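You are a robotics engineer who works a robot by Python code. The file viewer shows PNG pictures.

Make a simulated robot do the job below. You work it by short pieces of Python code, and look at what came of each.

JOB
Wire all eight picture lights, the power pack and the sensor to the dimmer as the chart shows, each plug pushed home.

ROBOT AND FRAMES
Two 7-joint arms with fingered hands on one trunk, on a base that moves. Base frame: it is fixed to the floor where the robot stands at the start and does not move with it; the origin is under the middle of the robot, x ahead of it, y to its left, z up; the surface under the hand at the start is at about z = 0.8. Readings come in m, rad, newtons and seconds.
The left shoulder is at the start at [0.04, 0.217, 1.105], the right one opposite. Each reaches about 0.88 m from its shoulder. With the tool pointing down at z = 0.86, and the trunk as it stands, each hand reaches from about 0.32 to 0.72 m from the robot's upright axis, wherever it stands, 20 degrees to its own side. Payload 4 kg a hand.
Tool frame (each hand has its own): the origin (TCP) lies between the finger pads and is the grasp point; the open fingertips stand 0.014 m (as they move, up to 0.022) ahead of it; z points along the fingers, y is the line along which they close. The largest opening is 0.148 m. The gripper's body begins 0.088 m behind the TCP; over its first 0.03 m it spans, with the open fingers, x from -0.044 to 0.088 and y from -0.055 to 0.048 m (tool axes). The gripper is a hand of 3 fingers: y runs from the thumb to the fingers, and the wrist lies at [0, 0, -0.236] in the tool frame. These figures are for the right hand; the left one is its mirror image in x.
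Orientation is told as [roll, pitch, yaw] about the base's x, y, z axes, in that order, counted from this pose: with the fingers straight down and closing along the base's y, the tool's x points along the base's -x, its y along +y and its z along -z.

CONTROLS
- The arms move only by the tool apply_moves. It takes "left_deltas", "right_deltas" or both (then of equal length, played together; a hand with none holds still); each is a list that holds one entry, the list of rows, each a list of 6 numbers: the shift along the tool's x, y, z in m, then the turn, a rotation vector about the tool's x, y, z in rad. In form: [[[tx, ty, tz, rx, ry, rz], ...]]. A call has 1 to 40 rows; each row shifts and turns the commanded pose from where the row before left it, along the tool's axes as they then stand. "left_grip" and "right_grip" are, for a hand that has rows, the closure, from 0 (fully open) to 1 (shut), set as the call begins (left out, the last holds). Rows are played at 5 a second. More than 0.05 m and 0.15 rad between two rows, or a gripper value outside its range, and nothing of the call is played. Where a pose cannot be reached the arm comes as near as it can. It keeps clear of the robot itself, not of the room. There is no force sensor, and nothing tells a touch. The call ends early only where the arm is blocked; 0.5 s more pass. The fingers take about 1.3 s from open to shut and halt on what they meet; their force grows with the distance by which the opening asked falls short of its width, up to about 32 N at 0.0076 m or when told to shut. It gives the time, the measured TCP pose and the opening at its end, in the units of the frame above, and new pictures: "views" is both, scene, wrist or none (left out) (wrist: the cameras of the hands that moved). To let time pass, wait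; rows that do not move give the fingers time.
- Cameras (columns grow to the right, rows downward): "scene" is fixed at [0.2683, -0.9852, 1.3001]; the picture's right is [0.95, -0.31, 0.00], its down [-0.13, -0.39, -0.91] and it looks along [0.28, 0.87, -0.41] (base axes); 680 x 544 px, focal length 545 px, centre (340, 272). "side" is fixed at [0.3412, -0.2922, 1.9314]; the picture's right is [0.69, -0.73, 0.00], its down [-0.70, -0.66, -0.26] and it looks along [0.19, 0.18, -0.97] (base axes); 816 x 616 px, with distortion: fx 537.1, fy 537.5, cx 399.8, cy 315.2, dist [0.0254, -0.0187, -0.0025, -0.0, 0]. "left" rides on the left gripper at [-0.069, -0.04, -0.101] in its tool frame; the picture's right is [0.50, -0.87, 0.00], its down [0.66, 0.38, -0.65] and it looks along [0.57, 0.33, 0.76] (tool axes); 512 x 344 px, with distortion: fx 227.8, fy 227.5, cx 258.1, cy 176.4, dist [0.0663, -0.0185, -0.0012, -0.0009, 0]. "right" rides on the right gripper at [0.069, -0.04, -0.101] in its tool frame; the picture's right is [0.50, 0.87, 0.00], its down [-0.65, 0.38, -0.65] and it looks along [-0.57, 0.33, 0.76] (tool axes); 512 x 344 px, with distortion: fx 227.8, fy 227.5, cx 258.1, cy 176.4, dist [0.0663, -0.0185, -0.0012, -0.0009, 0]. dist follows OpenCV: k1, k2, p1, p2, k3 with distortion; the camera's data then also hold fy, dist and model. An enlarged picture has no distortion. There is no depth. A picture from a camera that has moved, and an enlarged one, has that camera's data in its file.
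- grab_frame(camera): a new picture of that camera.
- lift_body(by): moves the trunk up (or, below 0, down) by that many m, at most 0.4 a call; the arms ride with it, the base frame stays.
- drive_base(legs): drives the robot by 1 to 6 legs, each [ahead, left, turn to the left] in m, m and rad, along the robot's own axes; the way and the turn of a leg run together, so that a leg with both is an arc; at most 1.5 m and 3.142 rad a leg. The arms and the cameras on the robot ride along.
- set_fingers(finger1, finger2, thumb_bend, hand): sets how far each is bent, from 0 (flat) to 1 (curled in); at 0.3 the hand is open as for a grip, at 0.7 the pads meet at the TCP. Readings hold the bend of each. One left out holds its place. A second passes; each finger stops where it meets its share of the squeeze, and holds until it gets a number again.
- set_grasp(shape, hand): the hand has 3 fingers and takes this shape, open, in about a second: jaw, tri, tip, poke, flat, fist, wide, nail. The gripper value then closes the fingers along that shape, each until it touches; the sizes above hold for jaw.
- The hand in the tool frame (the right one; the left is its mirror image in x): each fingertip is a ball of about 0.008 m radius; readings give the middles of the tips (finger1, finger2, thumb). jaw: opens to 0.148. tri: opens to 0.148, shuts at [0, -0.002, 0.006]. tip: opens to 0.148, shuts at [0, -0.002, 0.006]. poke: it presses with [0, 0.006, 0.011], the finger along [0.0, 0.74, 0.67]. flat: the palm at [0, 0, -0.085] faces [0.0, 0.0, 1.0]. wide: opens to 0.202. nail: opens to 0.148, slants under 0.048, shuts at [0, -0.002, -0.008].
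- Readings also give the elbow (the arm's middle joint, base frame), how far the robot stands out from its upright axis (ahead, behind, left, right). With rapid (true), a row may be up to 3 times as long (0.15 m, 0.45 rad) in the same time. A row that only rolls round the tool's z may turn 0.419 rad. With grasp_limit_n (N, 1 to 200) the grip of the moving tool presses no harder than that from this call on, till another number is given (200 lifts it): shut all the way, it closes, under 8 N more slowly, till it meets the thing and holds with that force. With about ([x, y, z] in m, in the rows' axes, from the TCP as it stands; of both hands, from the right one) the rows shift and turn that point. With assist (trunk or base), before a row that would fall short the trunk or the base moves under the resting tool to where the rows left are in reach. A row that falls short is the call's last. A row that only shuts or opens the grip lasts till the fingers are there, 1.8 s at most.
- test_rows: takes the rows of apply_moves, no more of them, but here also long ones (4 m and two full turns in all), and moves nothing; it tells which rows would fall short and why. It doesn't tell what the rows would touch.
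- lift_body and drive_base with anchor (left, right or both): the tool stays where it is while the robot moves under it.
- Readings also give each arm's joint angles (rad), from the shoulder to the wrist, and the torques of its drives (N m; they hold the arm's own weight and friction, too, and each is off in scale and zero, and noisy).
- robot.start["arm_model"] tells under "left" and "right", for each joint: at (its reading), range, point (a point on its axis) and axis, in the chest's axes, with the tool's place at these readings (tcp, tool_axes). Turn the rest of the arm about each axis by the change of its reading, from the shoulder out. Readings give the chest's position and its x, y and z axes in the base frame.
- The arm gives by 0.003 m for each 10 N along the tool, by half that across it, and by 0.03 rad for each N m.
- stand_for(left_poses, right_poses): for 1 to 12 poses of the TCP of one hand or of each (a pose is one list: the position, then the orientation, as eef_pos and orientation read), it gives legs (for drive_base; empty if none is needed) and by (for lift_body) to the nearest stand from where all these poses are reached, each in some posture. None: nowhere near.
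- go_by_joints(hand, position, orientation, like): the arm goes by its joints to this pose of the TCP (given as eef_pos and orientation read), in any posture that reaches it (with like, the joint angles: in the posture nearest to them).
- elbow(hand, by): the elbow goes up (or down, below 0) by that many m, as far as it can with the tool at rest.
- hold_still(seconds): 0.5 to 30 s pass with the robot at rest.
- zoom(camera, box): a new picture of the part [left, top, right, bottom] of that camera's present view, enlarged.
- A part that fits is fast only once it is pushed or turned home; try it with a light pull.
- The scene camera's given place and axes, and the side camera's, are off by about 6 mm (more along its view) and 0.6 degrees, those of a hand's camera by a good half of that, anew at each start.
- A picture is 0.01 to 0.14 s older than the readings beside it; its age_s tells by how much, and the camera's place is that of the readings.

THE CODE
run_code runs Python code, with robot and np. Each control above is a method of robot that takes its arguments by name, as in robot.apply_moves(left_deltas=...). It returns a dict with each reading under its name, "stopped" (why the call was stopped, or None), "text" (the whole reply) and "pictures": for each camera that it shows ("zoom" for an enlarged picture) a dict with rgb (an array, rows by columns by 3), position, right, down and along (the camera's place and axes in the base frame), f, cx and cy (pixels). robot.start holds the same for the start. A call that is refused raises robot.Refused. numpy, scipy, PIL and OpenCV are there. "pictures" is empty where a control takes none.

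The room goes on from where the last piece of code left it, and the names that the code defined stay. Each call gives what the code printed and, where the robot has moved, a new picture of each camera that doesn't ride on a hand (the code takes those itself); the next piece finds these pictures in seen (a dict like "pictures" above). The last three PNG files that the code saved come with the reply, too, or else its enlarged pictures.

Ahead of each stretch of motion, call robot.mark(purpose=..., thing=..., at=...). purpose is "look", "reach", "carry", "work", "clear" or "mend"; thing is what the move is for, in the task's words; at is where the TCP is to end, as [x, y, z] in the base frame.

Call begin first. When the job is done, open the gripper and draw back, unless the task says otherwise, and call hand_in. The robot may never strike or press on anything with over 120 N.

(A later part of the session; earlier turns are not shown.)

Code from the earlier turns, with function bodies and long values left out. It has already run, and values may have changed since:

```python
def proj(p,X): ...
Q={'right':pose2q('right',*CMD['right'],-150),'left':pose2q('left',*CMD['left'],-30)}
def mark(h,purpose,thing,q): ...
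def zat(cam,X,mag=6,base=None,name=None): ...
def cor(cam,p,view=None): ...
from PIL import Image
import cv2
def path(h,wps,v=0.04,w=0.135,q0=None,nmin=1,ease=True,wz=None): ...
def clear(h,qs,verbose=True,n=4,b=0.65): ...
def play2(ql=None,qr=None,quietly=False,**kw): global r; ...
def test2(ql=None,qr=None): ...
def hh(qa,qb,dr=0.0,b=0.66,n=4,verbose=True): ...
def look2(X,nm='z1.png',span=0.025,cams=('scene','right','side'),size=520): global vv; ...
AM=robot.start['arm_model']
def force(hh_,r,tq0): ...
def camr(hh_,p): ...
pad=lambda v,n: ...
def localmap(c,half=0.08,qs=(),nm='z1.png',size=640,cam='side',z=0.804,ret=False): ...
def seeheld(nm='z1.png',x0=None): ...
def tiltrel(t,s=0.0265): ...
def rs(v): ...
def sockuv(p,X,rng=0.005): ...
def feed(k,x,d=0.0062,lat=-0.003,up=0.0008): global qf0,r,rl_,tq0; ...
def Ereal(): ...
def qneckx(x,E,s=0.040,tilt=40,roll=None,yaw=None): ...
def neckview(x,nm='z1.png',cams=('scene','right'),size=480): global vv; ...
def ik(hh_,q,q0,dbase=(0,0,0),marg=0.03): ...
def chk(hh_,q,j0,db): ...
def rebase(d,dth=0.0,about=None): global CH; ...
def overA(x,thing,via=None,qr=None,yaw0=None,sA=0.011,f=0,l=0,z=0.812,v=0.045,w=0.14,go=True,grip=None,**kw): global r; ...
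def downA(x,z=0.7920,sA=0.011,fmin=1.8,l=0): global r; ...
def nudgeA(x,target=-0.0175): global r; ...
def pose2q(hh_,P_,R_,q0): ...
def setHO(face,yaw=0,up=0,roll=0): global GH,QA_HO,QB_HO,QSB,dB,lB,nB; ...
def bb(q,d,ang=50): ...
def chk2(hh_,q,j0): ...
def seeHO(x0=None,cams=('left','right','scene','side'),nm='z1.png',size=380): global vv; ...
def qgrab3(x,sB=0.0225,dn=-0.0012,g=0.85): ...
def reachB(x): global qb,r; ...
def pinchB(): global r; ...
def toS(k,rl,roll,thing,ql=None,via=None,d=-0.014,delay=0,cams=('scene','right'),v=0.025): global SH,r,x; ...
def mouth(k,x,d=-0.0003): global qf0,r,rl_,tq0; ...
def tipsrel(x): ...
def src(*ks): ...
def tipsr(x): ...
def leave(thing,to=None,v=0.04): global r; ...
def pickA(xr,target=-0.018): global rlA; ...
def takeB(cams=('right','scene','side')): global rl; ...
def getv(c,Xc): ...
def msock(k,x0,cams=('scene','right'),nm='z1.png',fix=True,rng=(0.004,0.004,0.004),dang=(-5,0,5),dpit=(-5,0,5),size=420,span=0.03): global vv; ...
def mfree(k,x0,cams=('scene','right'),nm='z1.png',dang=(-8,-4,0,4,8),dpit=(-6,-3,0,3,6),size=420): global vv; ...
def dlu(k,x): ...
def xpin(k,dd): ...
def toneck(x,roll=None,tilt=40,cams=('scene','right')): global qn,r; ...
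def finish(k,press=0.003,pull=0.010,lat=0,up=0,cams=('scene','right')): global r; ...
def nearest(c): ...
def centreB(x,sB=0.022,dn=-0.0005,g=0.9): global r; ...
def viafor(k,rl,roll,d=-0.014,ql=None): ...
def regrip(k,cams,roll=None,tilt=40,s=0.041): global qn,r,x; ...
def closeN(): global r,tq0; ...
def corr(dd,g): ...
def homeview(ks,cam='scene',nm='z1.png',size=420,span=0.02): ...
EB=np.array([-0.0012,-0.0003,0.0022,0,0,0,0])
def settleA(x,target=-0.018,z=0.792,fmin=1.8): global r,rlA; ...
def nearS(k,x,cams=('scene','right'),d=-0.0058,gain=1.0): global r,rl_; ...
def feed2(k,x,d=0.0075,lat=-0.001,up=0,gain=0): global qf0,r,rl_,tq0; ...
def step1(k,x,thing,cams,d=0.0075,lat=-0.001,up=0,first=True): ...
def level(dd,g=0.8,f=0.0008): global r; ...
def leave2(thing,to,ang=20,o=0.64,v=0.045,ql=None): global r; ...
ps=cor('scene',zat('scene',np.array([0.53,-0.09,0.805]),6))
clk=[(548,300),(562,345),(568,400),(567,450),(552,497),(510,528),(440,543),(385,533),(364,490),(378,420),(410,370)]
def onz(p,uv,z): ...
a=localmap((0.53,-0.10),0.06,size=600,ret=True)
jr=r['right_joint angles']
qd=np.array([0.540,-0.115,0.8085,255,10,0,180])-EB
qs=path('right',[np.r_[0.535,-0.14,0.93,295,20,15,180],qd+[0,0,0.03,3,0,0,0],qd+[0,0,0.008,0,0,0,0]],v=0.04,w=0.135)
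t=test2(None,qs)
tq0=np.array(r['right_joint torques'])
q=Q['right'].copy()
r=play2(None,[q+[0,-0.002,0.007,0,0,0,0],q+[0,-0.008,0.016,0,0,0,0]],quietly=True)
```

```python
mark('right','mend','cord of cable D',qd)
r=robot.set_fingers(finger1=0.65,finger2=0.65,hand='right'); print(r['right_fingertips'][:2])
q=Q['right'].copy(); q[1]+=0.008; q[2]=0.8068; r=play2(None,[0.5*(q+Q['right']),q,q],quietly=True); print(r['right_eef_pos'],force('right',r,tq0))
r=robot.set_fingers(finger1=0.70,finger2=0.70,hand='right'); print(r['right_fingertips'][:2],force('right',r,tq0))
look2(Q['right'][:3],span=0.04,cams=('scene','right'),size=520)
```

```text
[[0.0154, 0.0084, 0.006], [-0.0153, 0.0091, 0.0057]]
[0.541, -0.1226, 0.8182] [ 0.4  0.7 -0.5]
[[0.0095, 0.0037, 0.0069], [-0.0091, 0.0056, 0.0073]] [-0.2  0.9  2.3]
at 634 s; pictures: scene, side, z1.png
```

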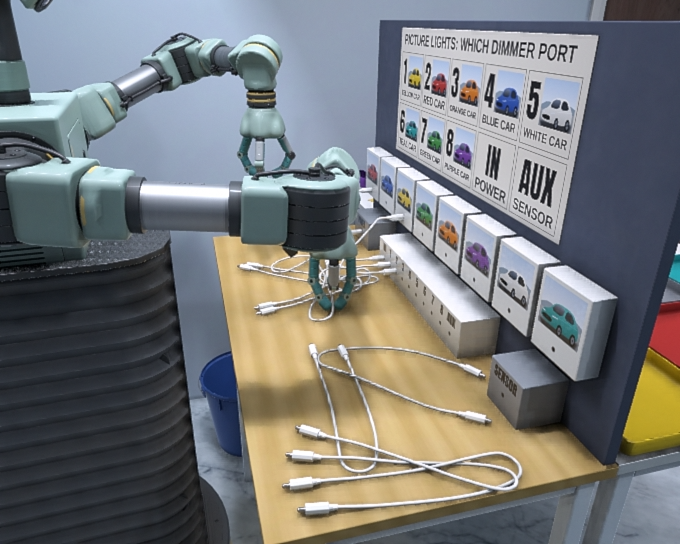

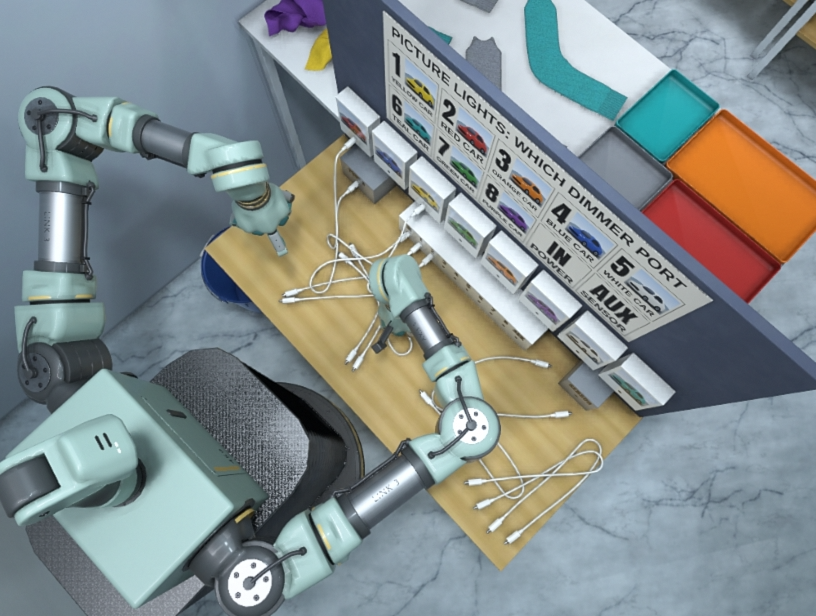

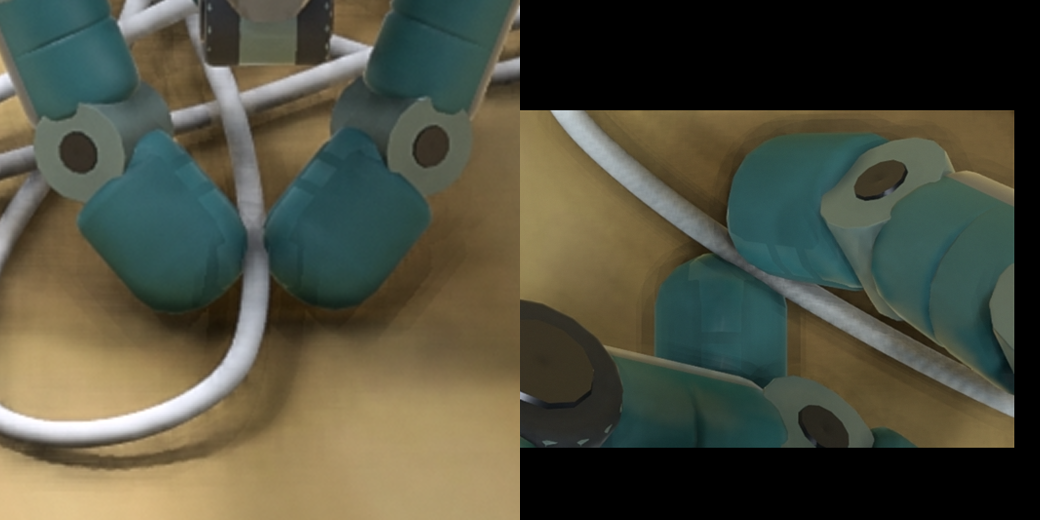

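```python
tq0=np.array(r['right_joint torques']); q=Q['right'].copy(); mark('right','carry','cable D out of the tangle',q+[0,-0.2,0.09,0,0,0,0])
qs=path('right',[q+[0,-0.012,0.012,0,0,0,0],q+[-0.002,-0.085,0.035,8,0,0,0]],v=0.012); r=play2(None,qs,quietly=True); print(r['right_fingertips'][:2],force('right',r,tq0))
localmap((0.54,-0.03),0.16,size=800,nm='z1.png')
p=zat('scene',np.array([0.56,-0.05,0.82]),3.8); Image.fromarray(cv2.resize(p['rgb'],None,fx=1.4,fy=1.4,interpolation=cv2.INTER_CUBIC)).save('z2.png')
```

```text
[[0.0095, 0.0037, 0.0069], [-0.0091, 0.0056, 0.0073]] [ 0.2  0.2 -2.2]
at 637 s; pictures: scene, side, z1.png, z2.png
```

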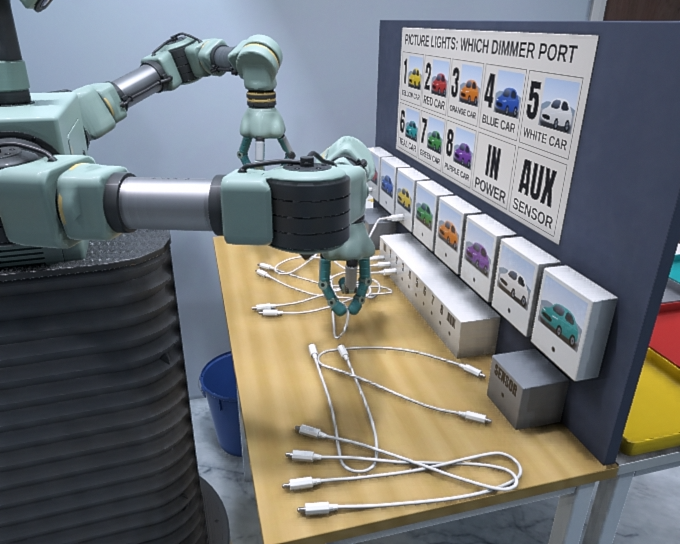

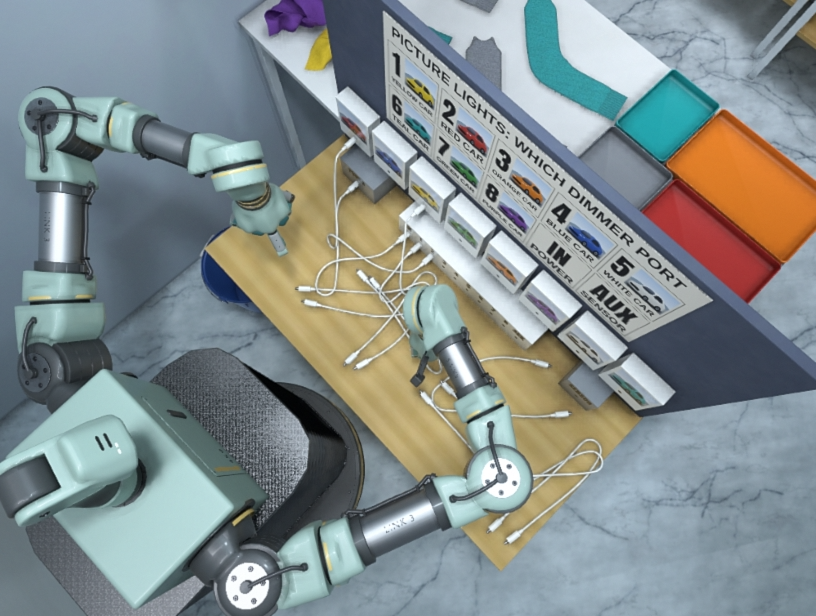

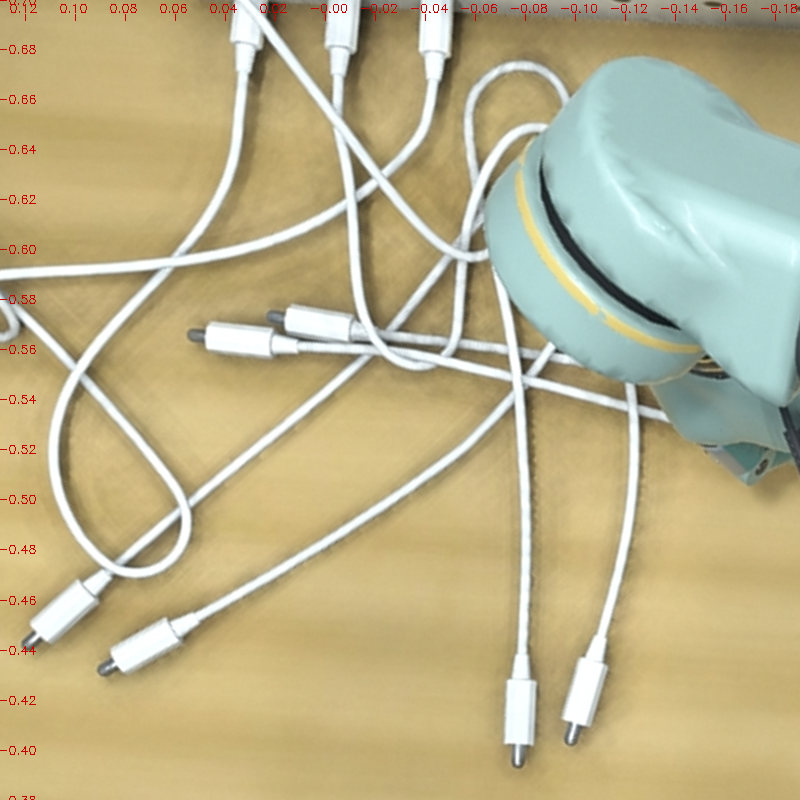

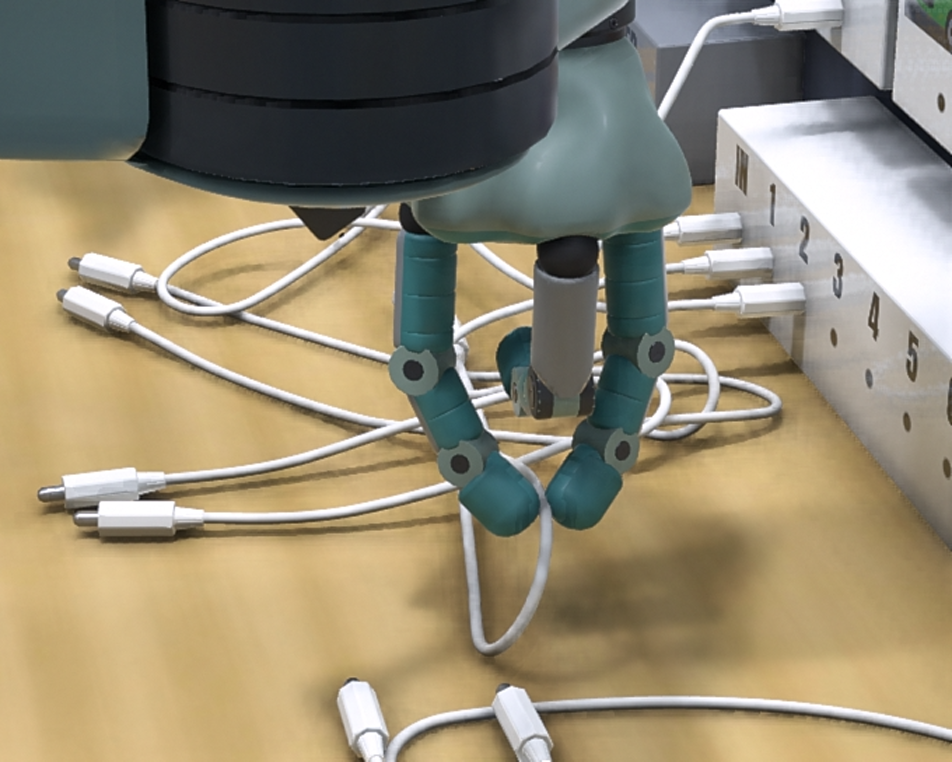

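```python
q=Q['right'].copy()
qs=path('right',[q+[0,0.0,0.04,2,0,0,0],q+[-0.005,-0.012,0.095,5,0,0,0]],v=0.014); r=play2(None,qs,quietly=True); print(r['right_fingertips'][:2],force('right',r,tq0))
def tangle(c=(0.56,-0.06),z=0.83,mag=3.5):
    localmap(c,0.17,size=800,nm='z1.png')
    p=zat('scene',np.array([c[0],c[1],z]),mag); Image.fromarray(cv2.resize(p['rgb'],None,fx=1.4,fy=1.4,interpolation=cv2.INTER_CUBIC)).save('z2.png')
tangle()
p=robot.grab_frame(camera='right')['pictures']['right']; Image.fromarray(cv2.resize(p['rgb'],None,fx=1.6,fy=1.6)).save('z3.png')
```

```text
[[0.0095, 0.0037, 0.0069], [-0.0091, 0.0056, 0.0073]] [ 0.9  0.6 -3.3]
at 639 s; pictures: scene, side, z1.png, z2.png, z3.png
```

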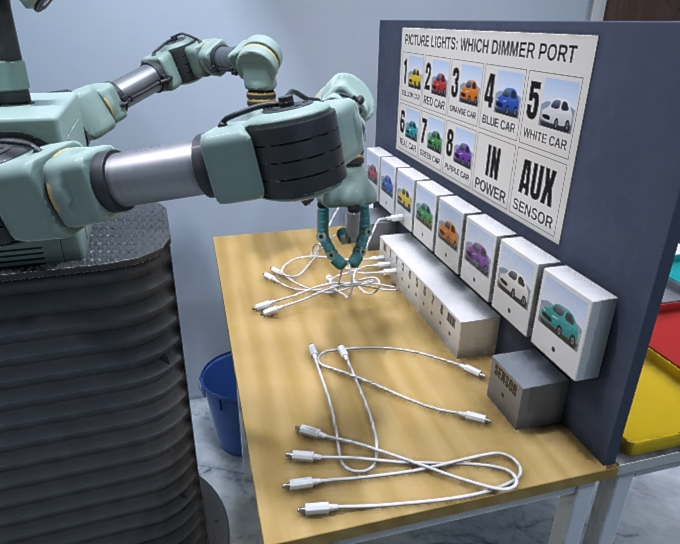

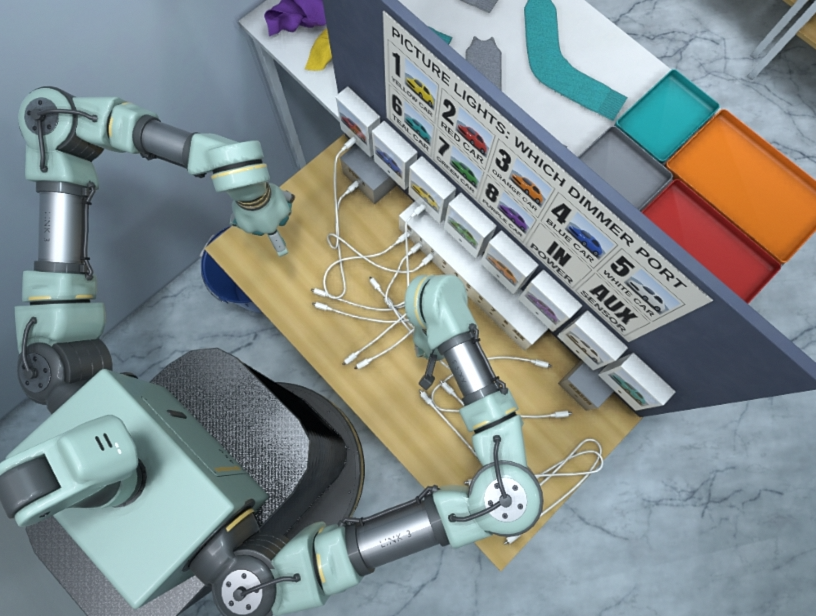

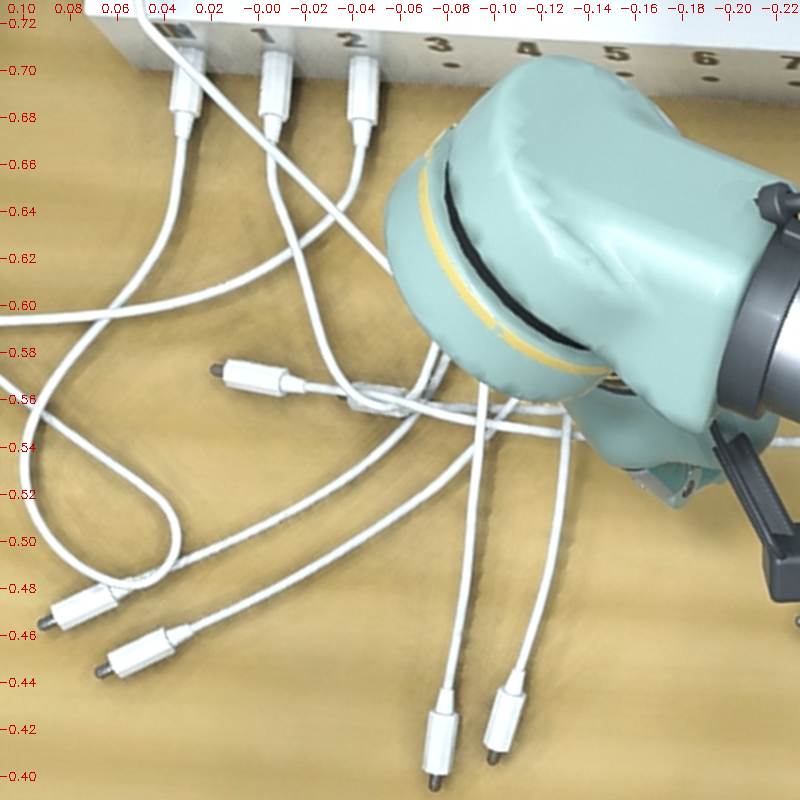

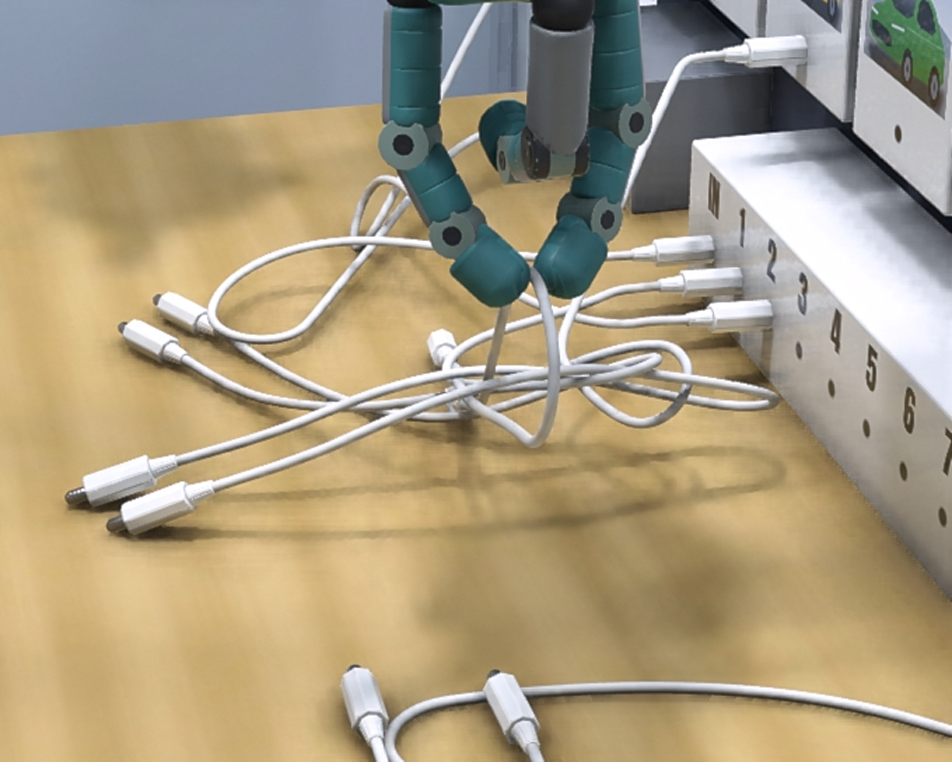

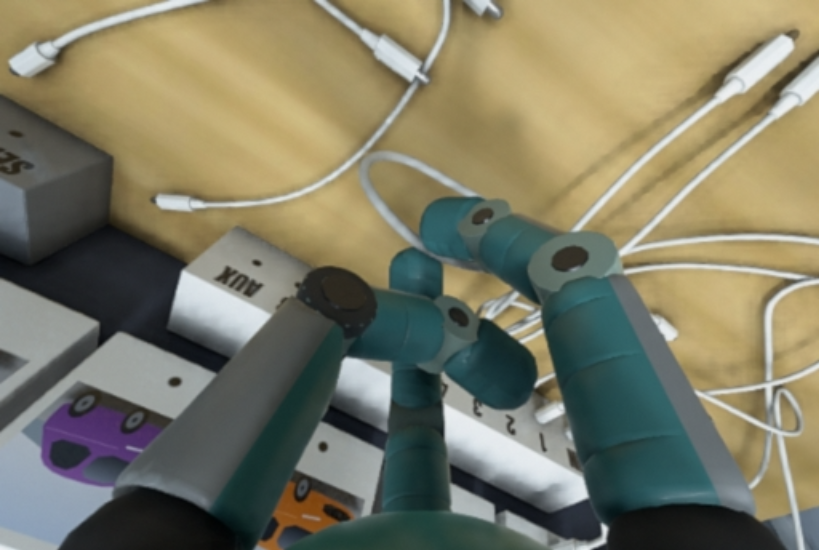

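```python
q=Q['right'].copy()
qs=path('right',[np.r_[0.537,-0.175,0.985,272,10,0,180],np.r_[0.54,-0.11,1.04,278,10,0,180]],v=0.016); t=test2(None,qs); print(t[:200])
if 'every row' in t: r=play2(None,qs,quietly=True); print(r['right_fingertips'][:2],force('right',r,tq0)); tangle(z=0.88,mag=2.8)
```

```text
every row is in reach
[[0.0095, 0.0037, 0.0069], [-0.0091, 0.0056, 0.0073]] [ 1.2 -1.2 -1.3]
at 642 s; pictures: scene, side, z1.png, z2.png
```

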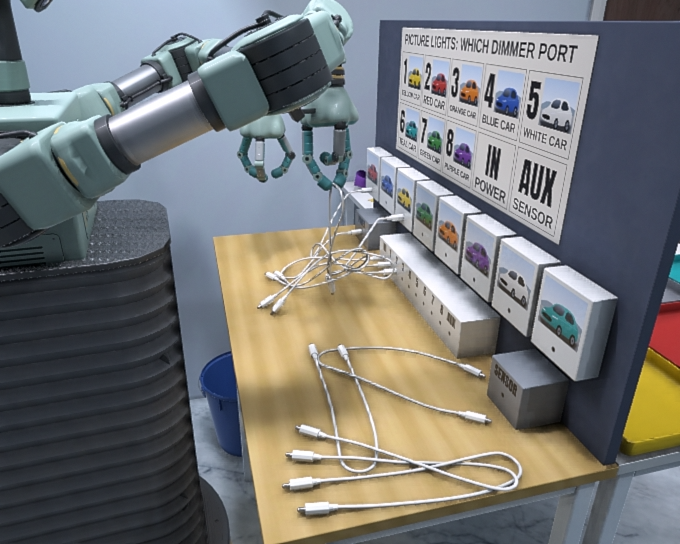

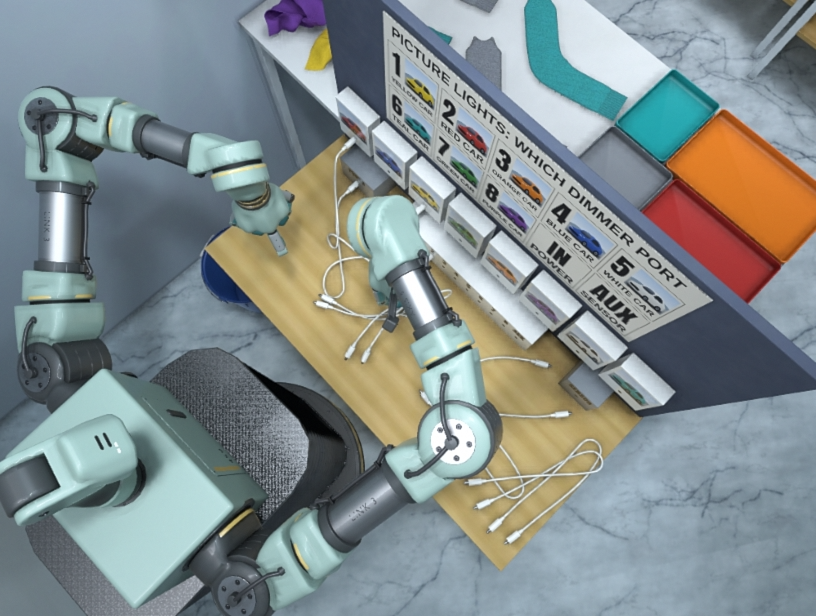

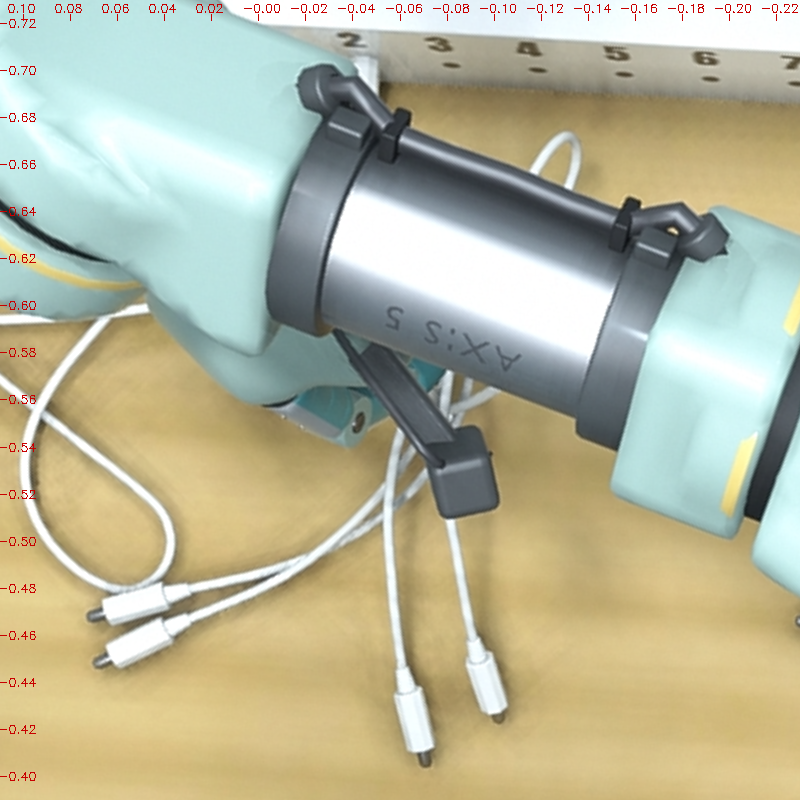

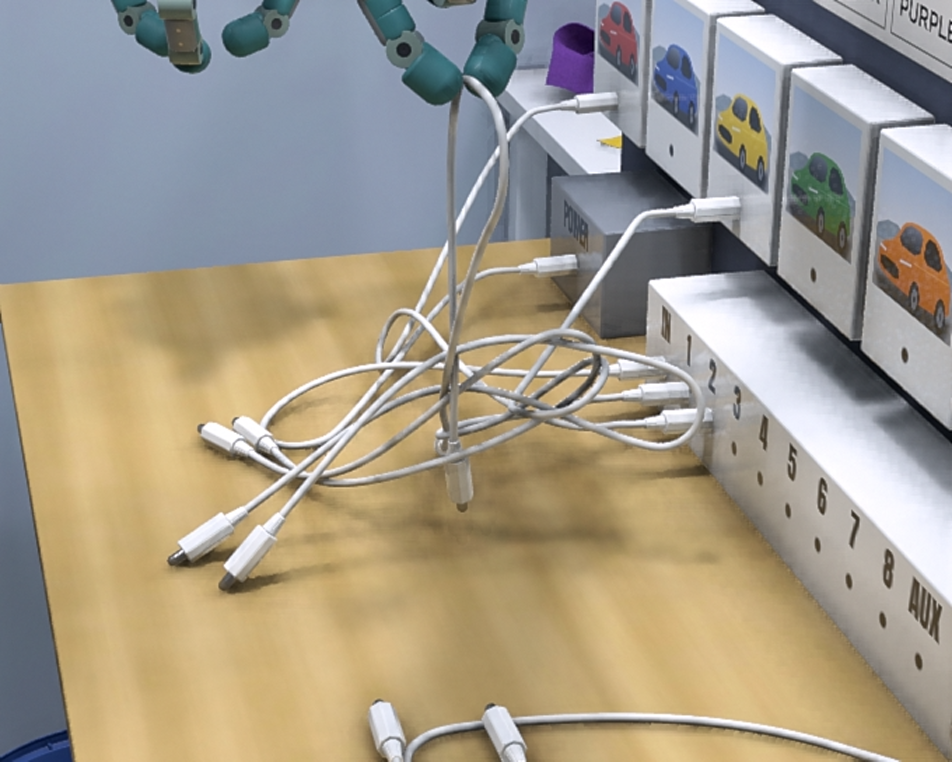

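```python
qs=path('right',[np.r_[0.53,-0.06,1.095,285,12,0,180]],v=0.014); t=test2(None,qs); print(t[:200],hh([Q['left']],[qs[-1]],verbose=False))
if 'every row' in t: r=play2(None,qs,quietly=True); print(r['right_fingertips'][:2],force('right',r,tq0)); tangle(z=0.90,mag=2.8)
```

```text
every row is in reach 0.03
[[0.0095, 0.0037, 0.0069], [-0.0091, 0.0056, 0.0073]] [ 2.  -4.1 -3.4]
at 645 s; pictures: scene, side, z1.png, z2.png
```

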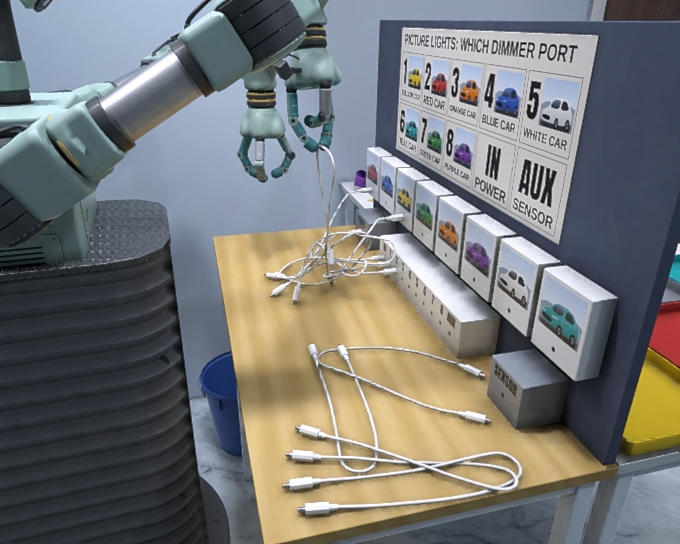

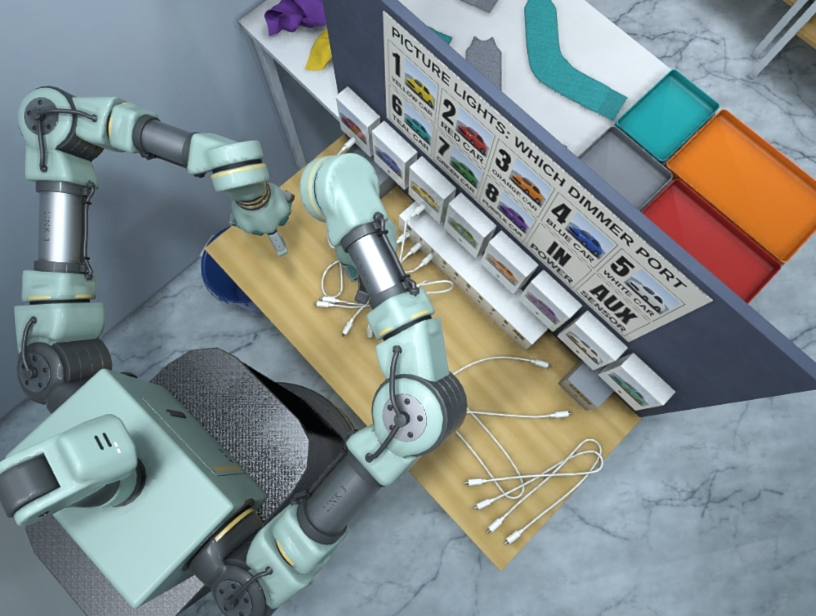

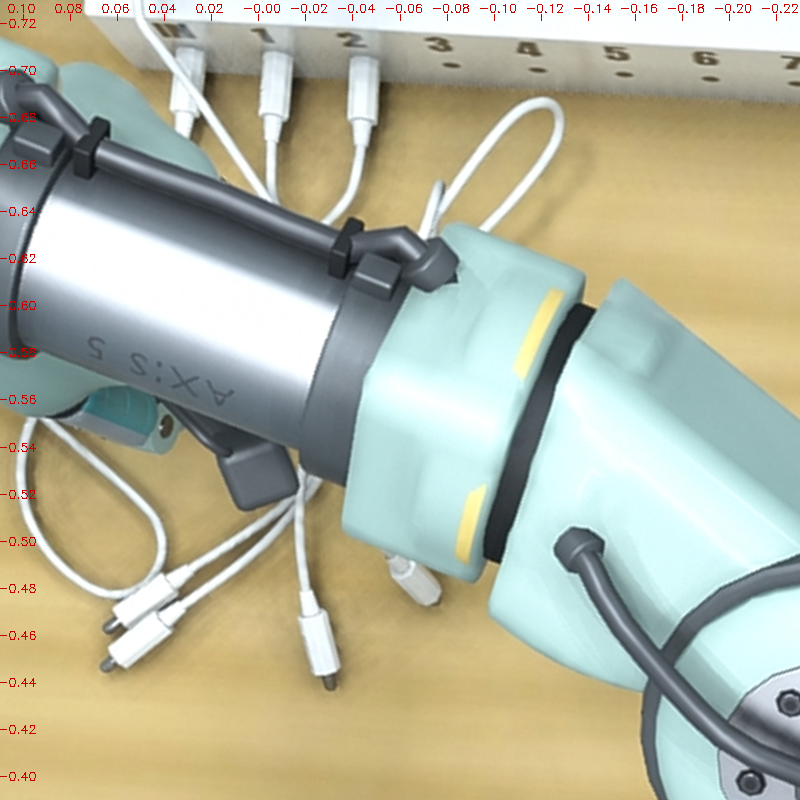

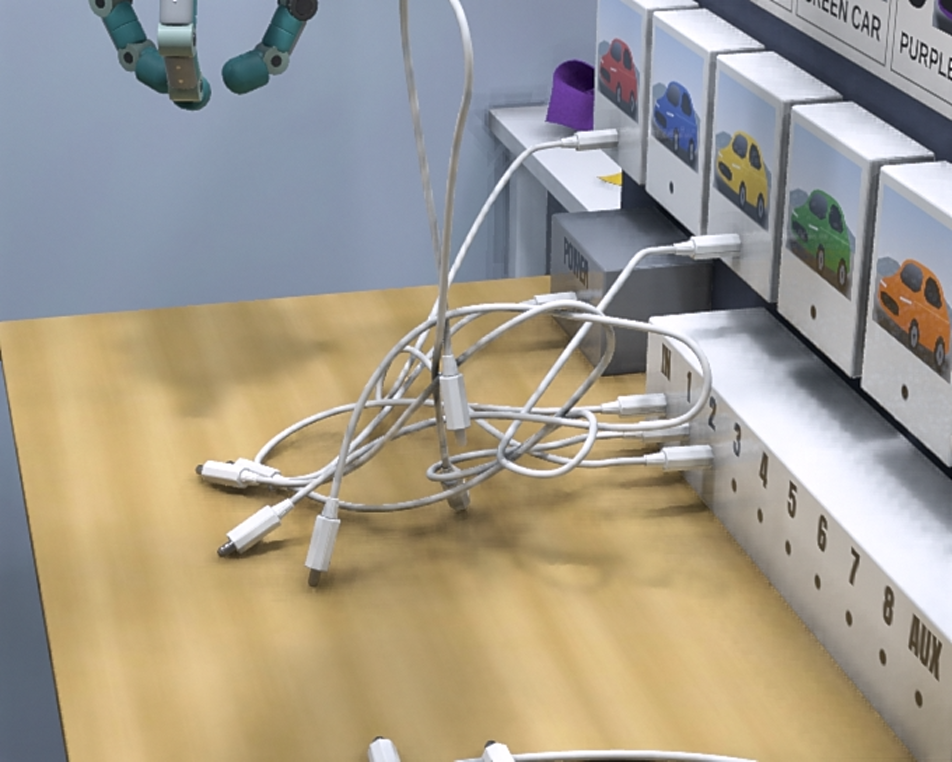

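```python
q=Q['right'].copy()
qs=[q+[0.0,0.012,0.012,0,1,0,0],q+[0.0,-0.012,0.024,0,2,0,0],q+[0,0.012,0.036,0,3,0,0],q+[0,-0.012,0.048,0,4,0,0],q+[0,0.004,0.06,0,5,0,0],q+[0,0,0.065,0,6,0,0]]
t=test2(None,qs); print(t[:200])
if 'every row' in t:
    r=play2(None,qs,quietly=True); print(r['right_fingertips'][:2],force('right',r,tq0))
    p=zat('scene',np.array([0.56,-0.06,0.92]),2.8); Image.fromarray(cv2.resize(p['rgb'],None,fx=1.5,fy=1.5,interpolation=cv2.INTER_CUBIC)).save('z2.png')
    p=zat('left',np.array([0.55,-0.06,0.88]),2); Image.fromarray(cv2.resize(p['rgb'],None,fx=1.5,fy=1.5)).save('z3.png')
```

```text
every row is in reach
[[0.0095, 0.0037, 0.0069], [-0.0091, 0.0056, 0.0073]] [ 1.7 -7.7 -5.4]
at 648 s; pictures: scene, side, z2.png, z3.png
```

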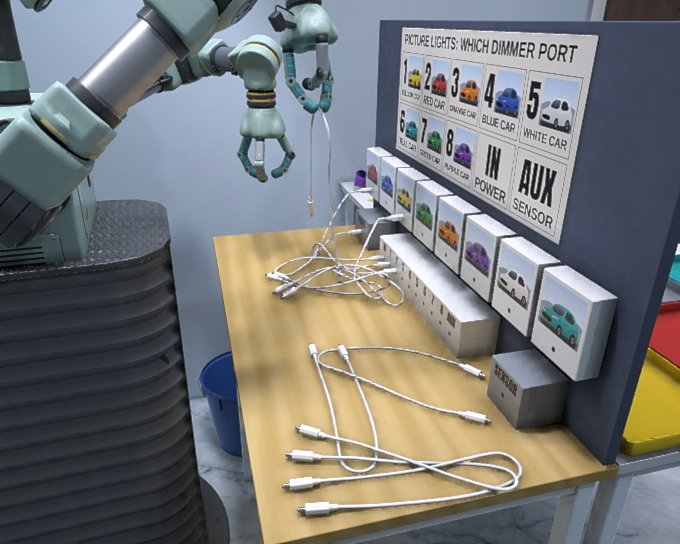

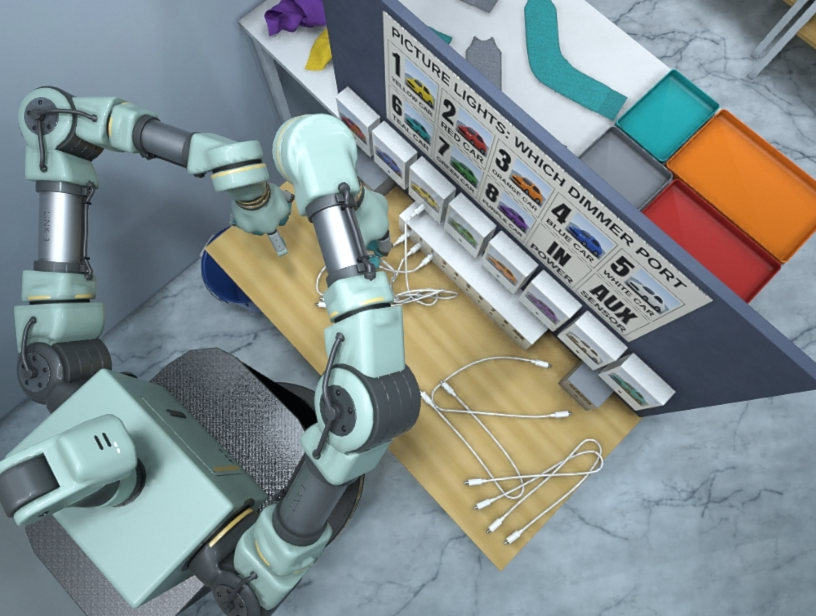

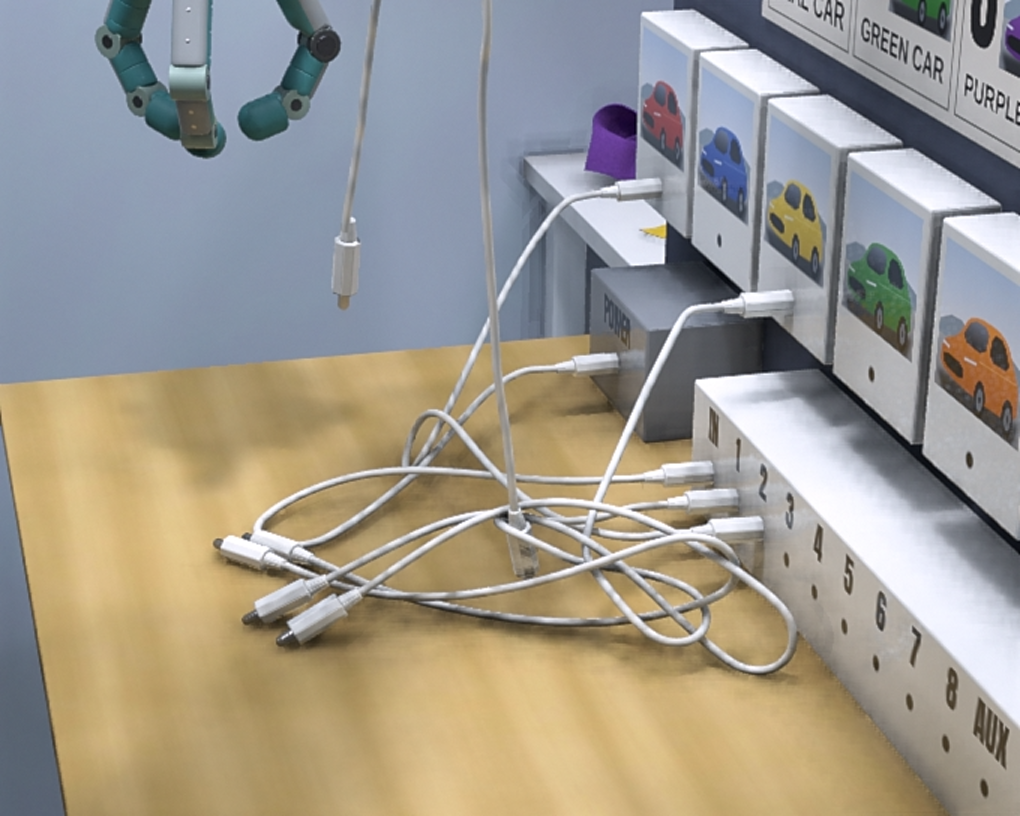

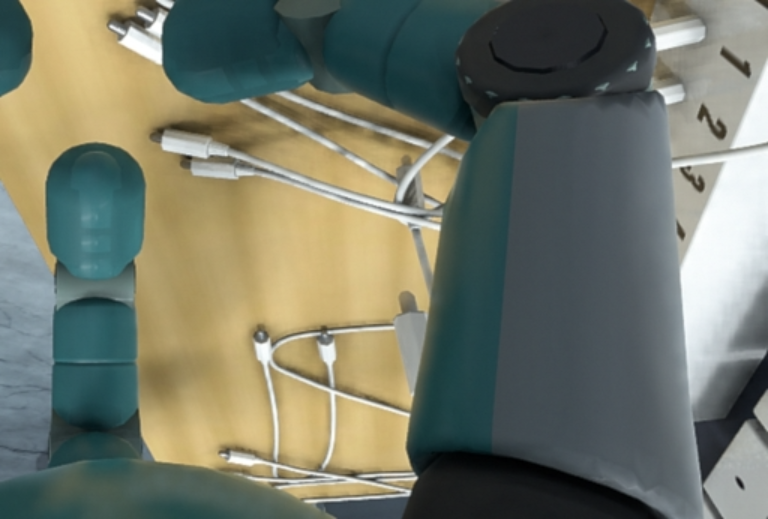

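```python
q=Q['right'].copy()
qs=[q+[0.0,0.02,0.004,0,-4,0,0],q+[0.0,0.04,0.008,0,-8,0,0],q+[0,0.06,0.014,0,-12,0,0],q+[0.012,0.068,0.024,0,-14,0,0],q+[-0.014,0.068,0.034,0,-14,0,0],q+[0.012,0.068,0.044,0,-14,0,0],q+[-0.004,0.068,0.05,0,-14,0,0]]
ql=path('left',[np.r_[0.44,0.22,0.96,205,0,0,0]],nmin=4)
t=test2(ql,qs); print(t[:200],hh(pad(ql,len(qs)),qs,verbose=True))
if 'every row' in t:
    r=play2(ql,qs,quietly=True); print(r['right_fingertips'][:2])
    p=zat('scene',np.array([0.56,-0.06,0.92]),2.8); Image.fromarray(cv2.resize(p['rgb'],None,fx=1.5,fy=1.5,interpolation=cv2.INTER_CUBIC)).save('z2.png')
```

```text
[]
every row is in reach 0.03
[[0.0095, 0.0037, 0.0069], [-0.0091, 0.0056, 0.0073]]
at 652 s; pictures: scene, side, z2.png
```

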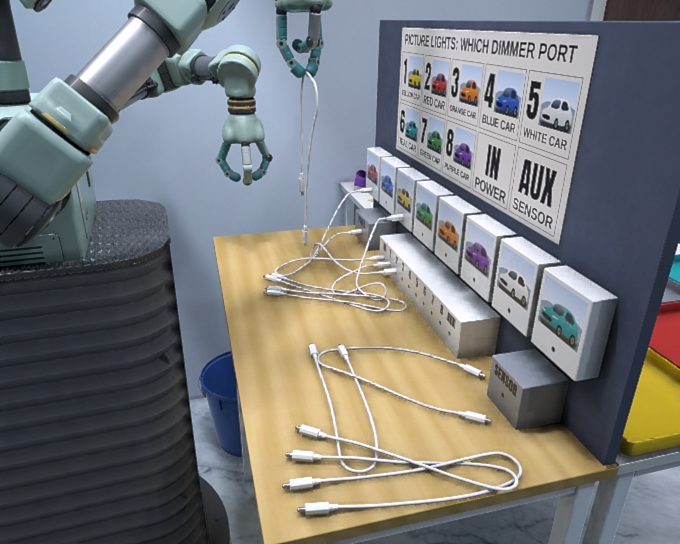

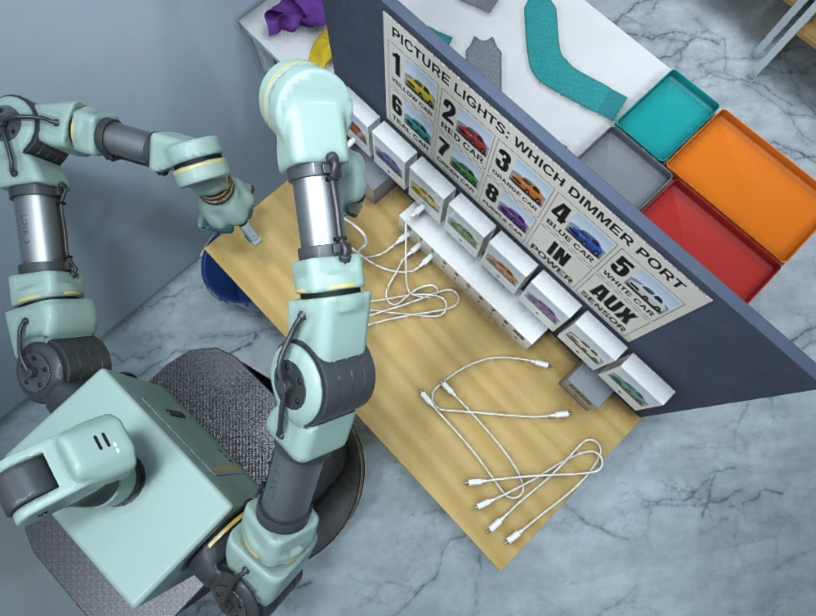

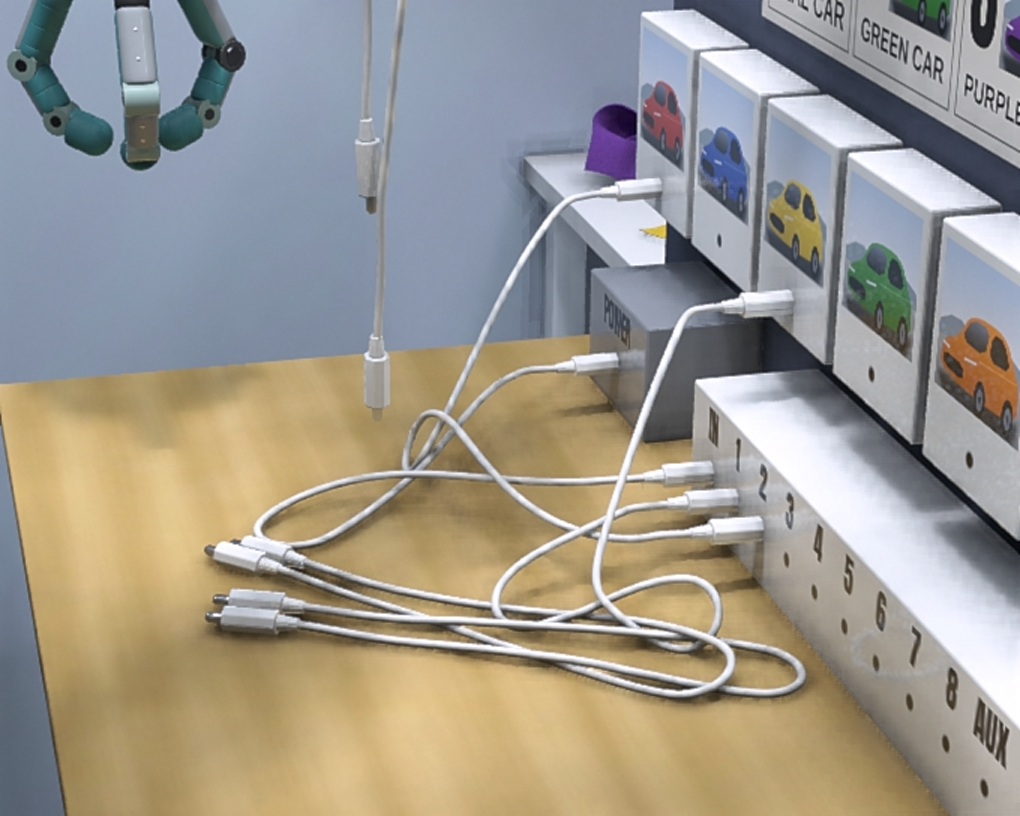

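```python
qs=path('right',[np.r_[0.47,-0.05,1.19,300,8,0,180],np.r_[0.41,-0.10,1.145,315,8,10,180]],v=0.018); t=test2(None,qs); print(t[:300])
if 'every row' in t:
    mark('right','carry','cable D to the free front strip',np.r_[0.6,-0.22,0.815,330,20,0,180])
    r=play2(None,np.vstack([qs,qs[-1:]]),quietly=True); print(r['right_joint angles'])
    ps=cor('scene',zat('scene',np.array([0.42,-0.10,0.95]),2.5)); Image.fromarray(ps['rgb']).save('z1.png')
    pl=camr('left',zat('left',np.array([0.42,-0.10,0.87]),2)); Image.fromarray(pl['rgb']).save('z2.png')
    for z in (0.8,0.85,0.9,0.95): print(z,proj(ps,np.array([0.41,-0.10,z])).round(),proj(pl,np.array([0.41,-0.10,z])).round())
```

```text
every row is in reach
[2.19, 0.433, -1.333, 1.932, -1.864, 2.213, 1.623]
0.8 [332. 454.] [245. 138.]
0.85 [328. 394.] [244. 184.]
0.9 [325. 331.] [243. 238.]
0.95 [321. 266.] [243. 304.]
at 658 s; pictures: scene, side, z1.png, z2.png
```

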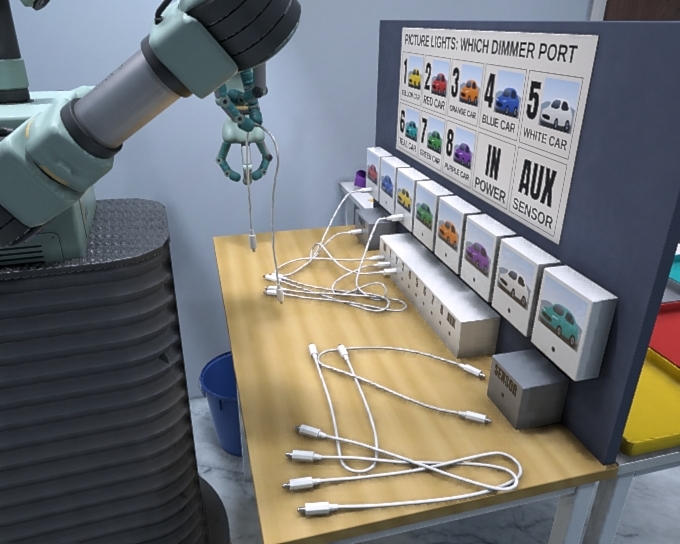

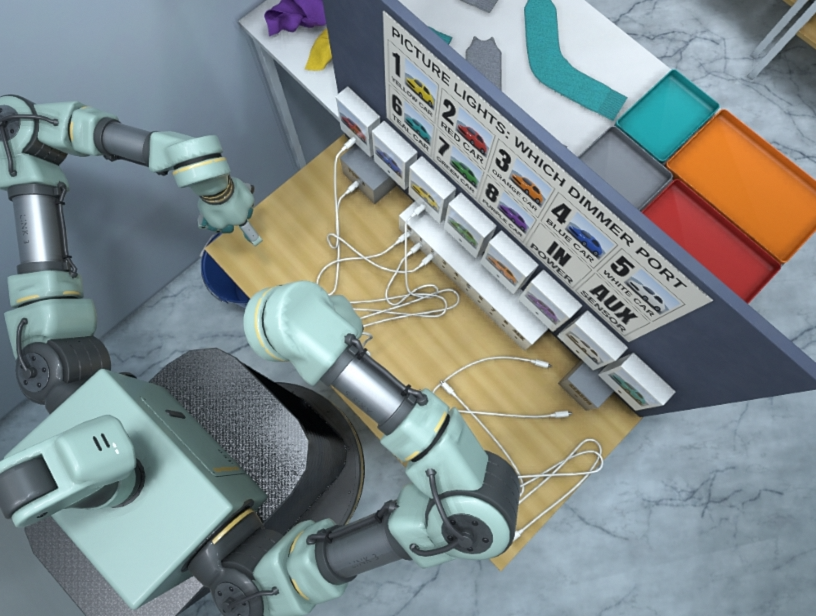

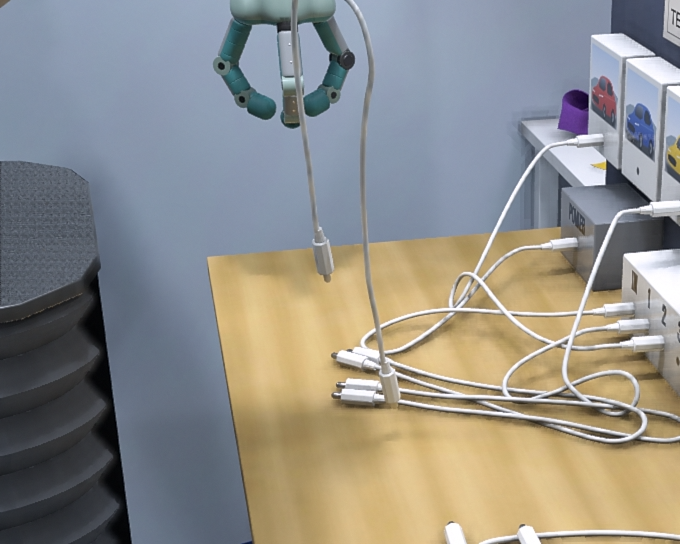

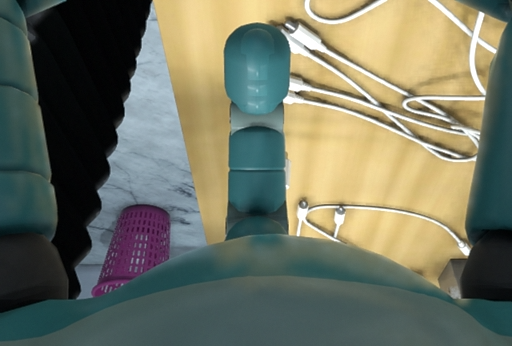

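```python
W=[[0.37,-0.08,1.128,315,6,12,180],[0.392,-0.125,1.08,318,8,12,180],[0.422,-0.172,1.01,325,10,10,180],[0.50,-0.188,0.94,335,14,6,180],[0.565,-0.196,0.868,343,20,3,180],[0.592,-0.20,0.818,345,24,0,180]]
qs=path('right',W,v=0.02); t=test2(None,qs); print(len(qs),t[:300]); clear('right',qs[-3:]+EB)
if 'every row' in t:
    r=play2(None,qs,quietly=True)
    p=zat('scene',np.array([0.52,-0.14,0.82]),3); Image.fromarray(cv2.resize(p['rgb'],None,fx=1.4,fy=1.4,interpolation=cv2.INTER_CUBIC)).save('z2.png'); localmap((0.52,-0.08),0.19,size=900)
```

```text
25 every row is in reach
clear [('f10', 'table', 16), ('f20', 'table', 16), ('f11', 'table', 30), ('f21', 'table', 30)]
at 666 s; pictures: scene, side, z2.png, z1.png
```

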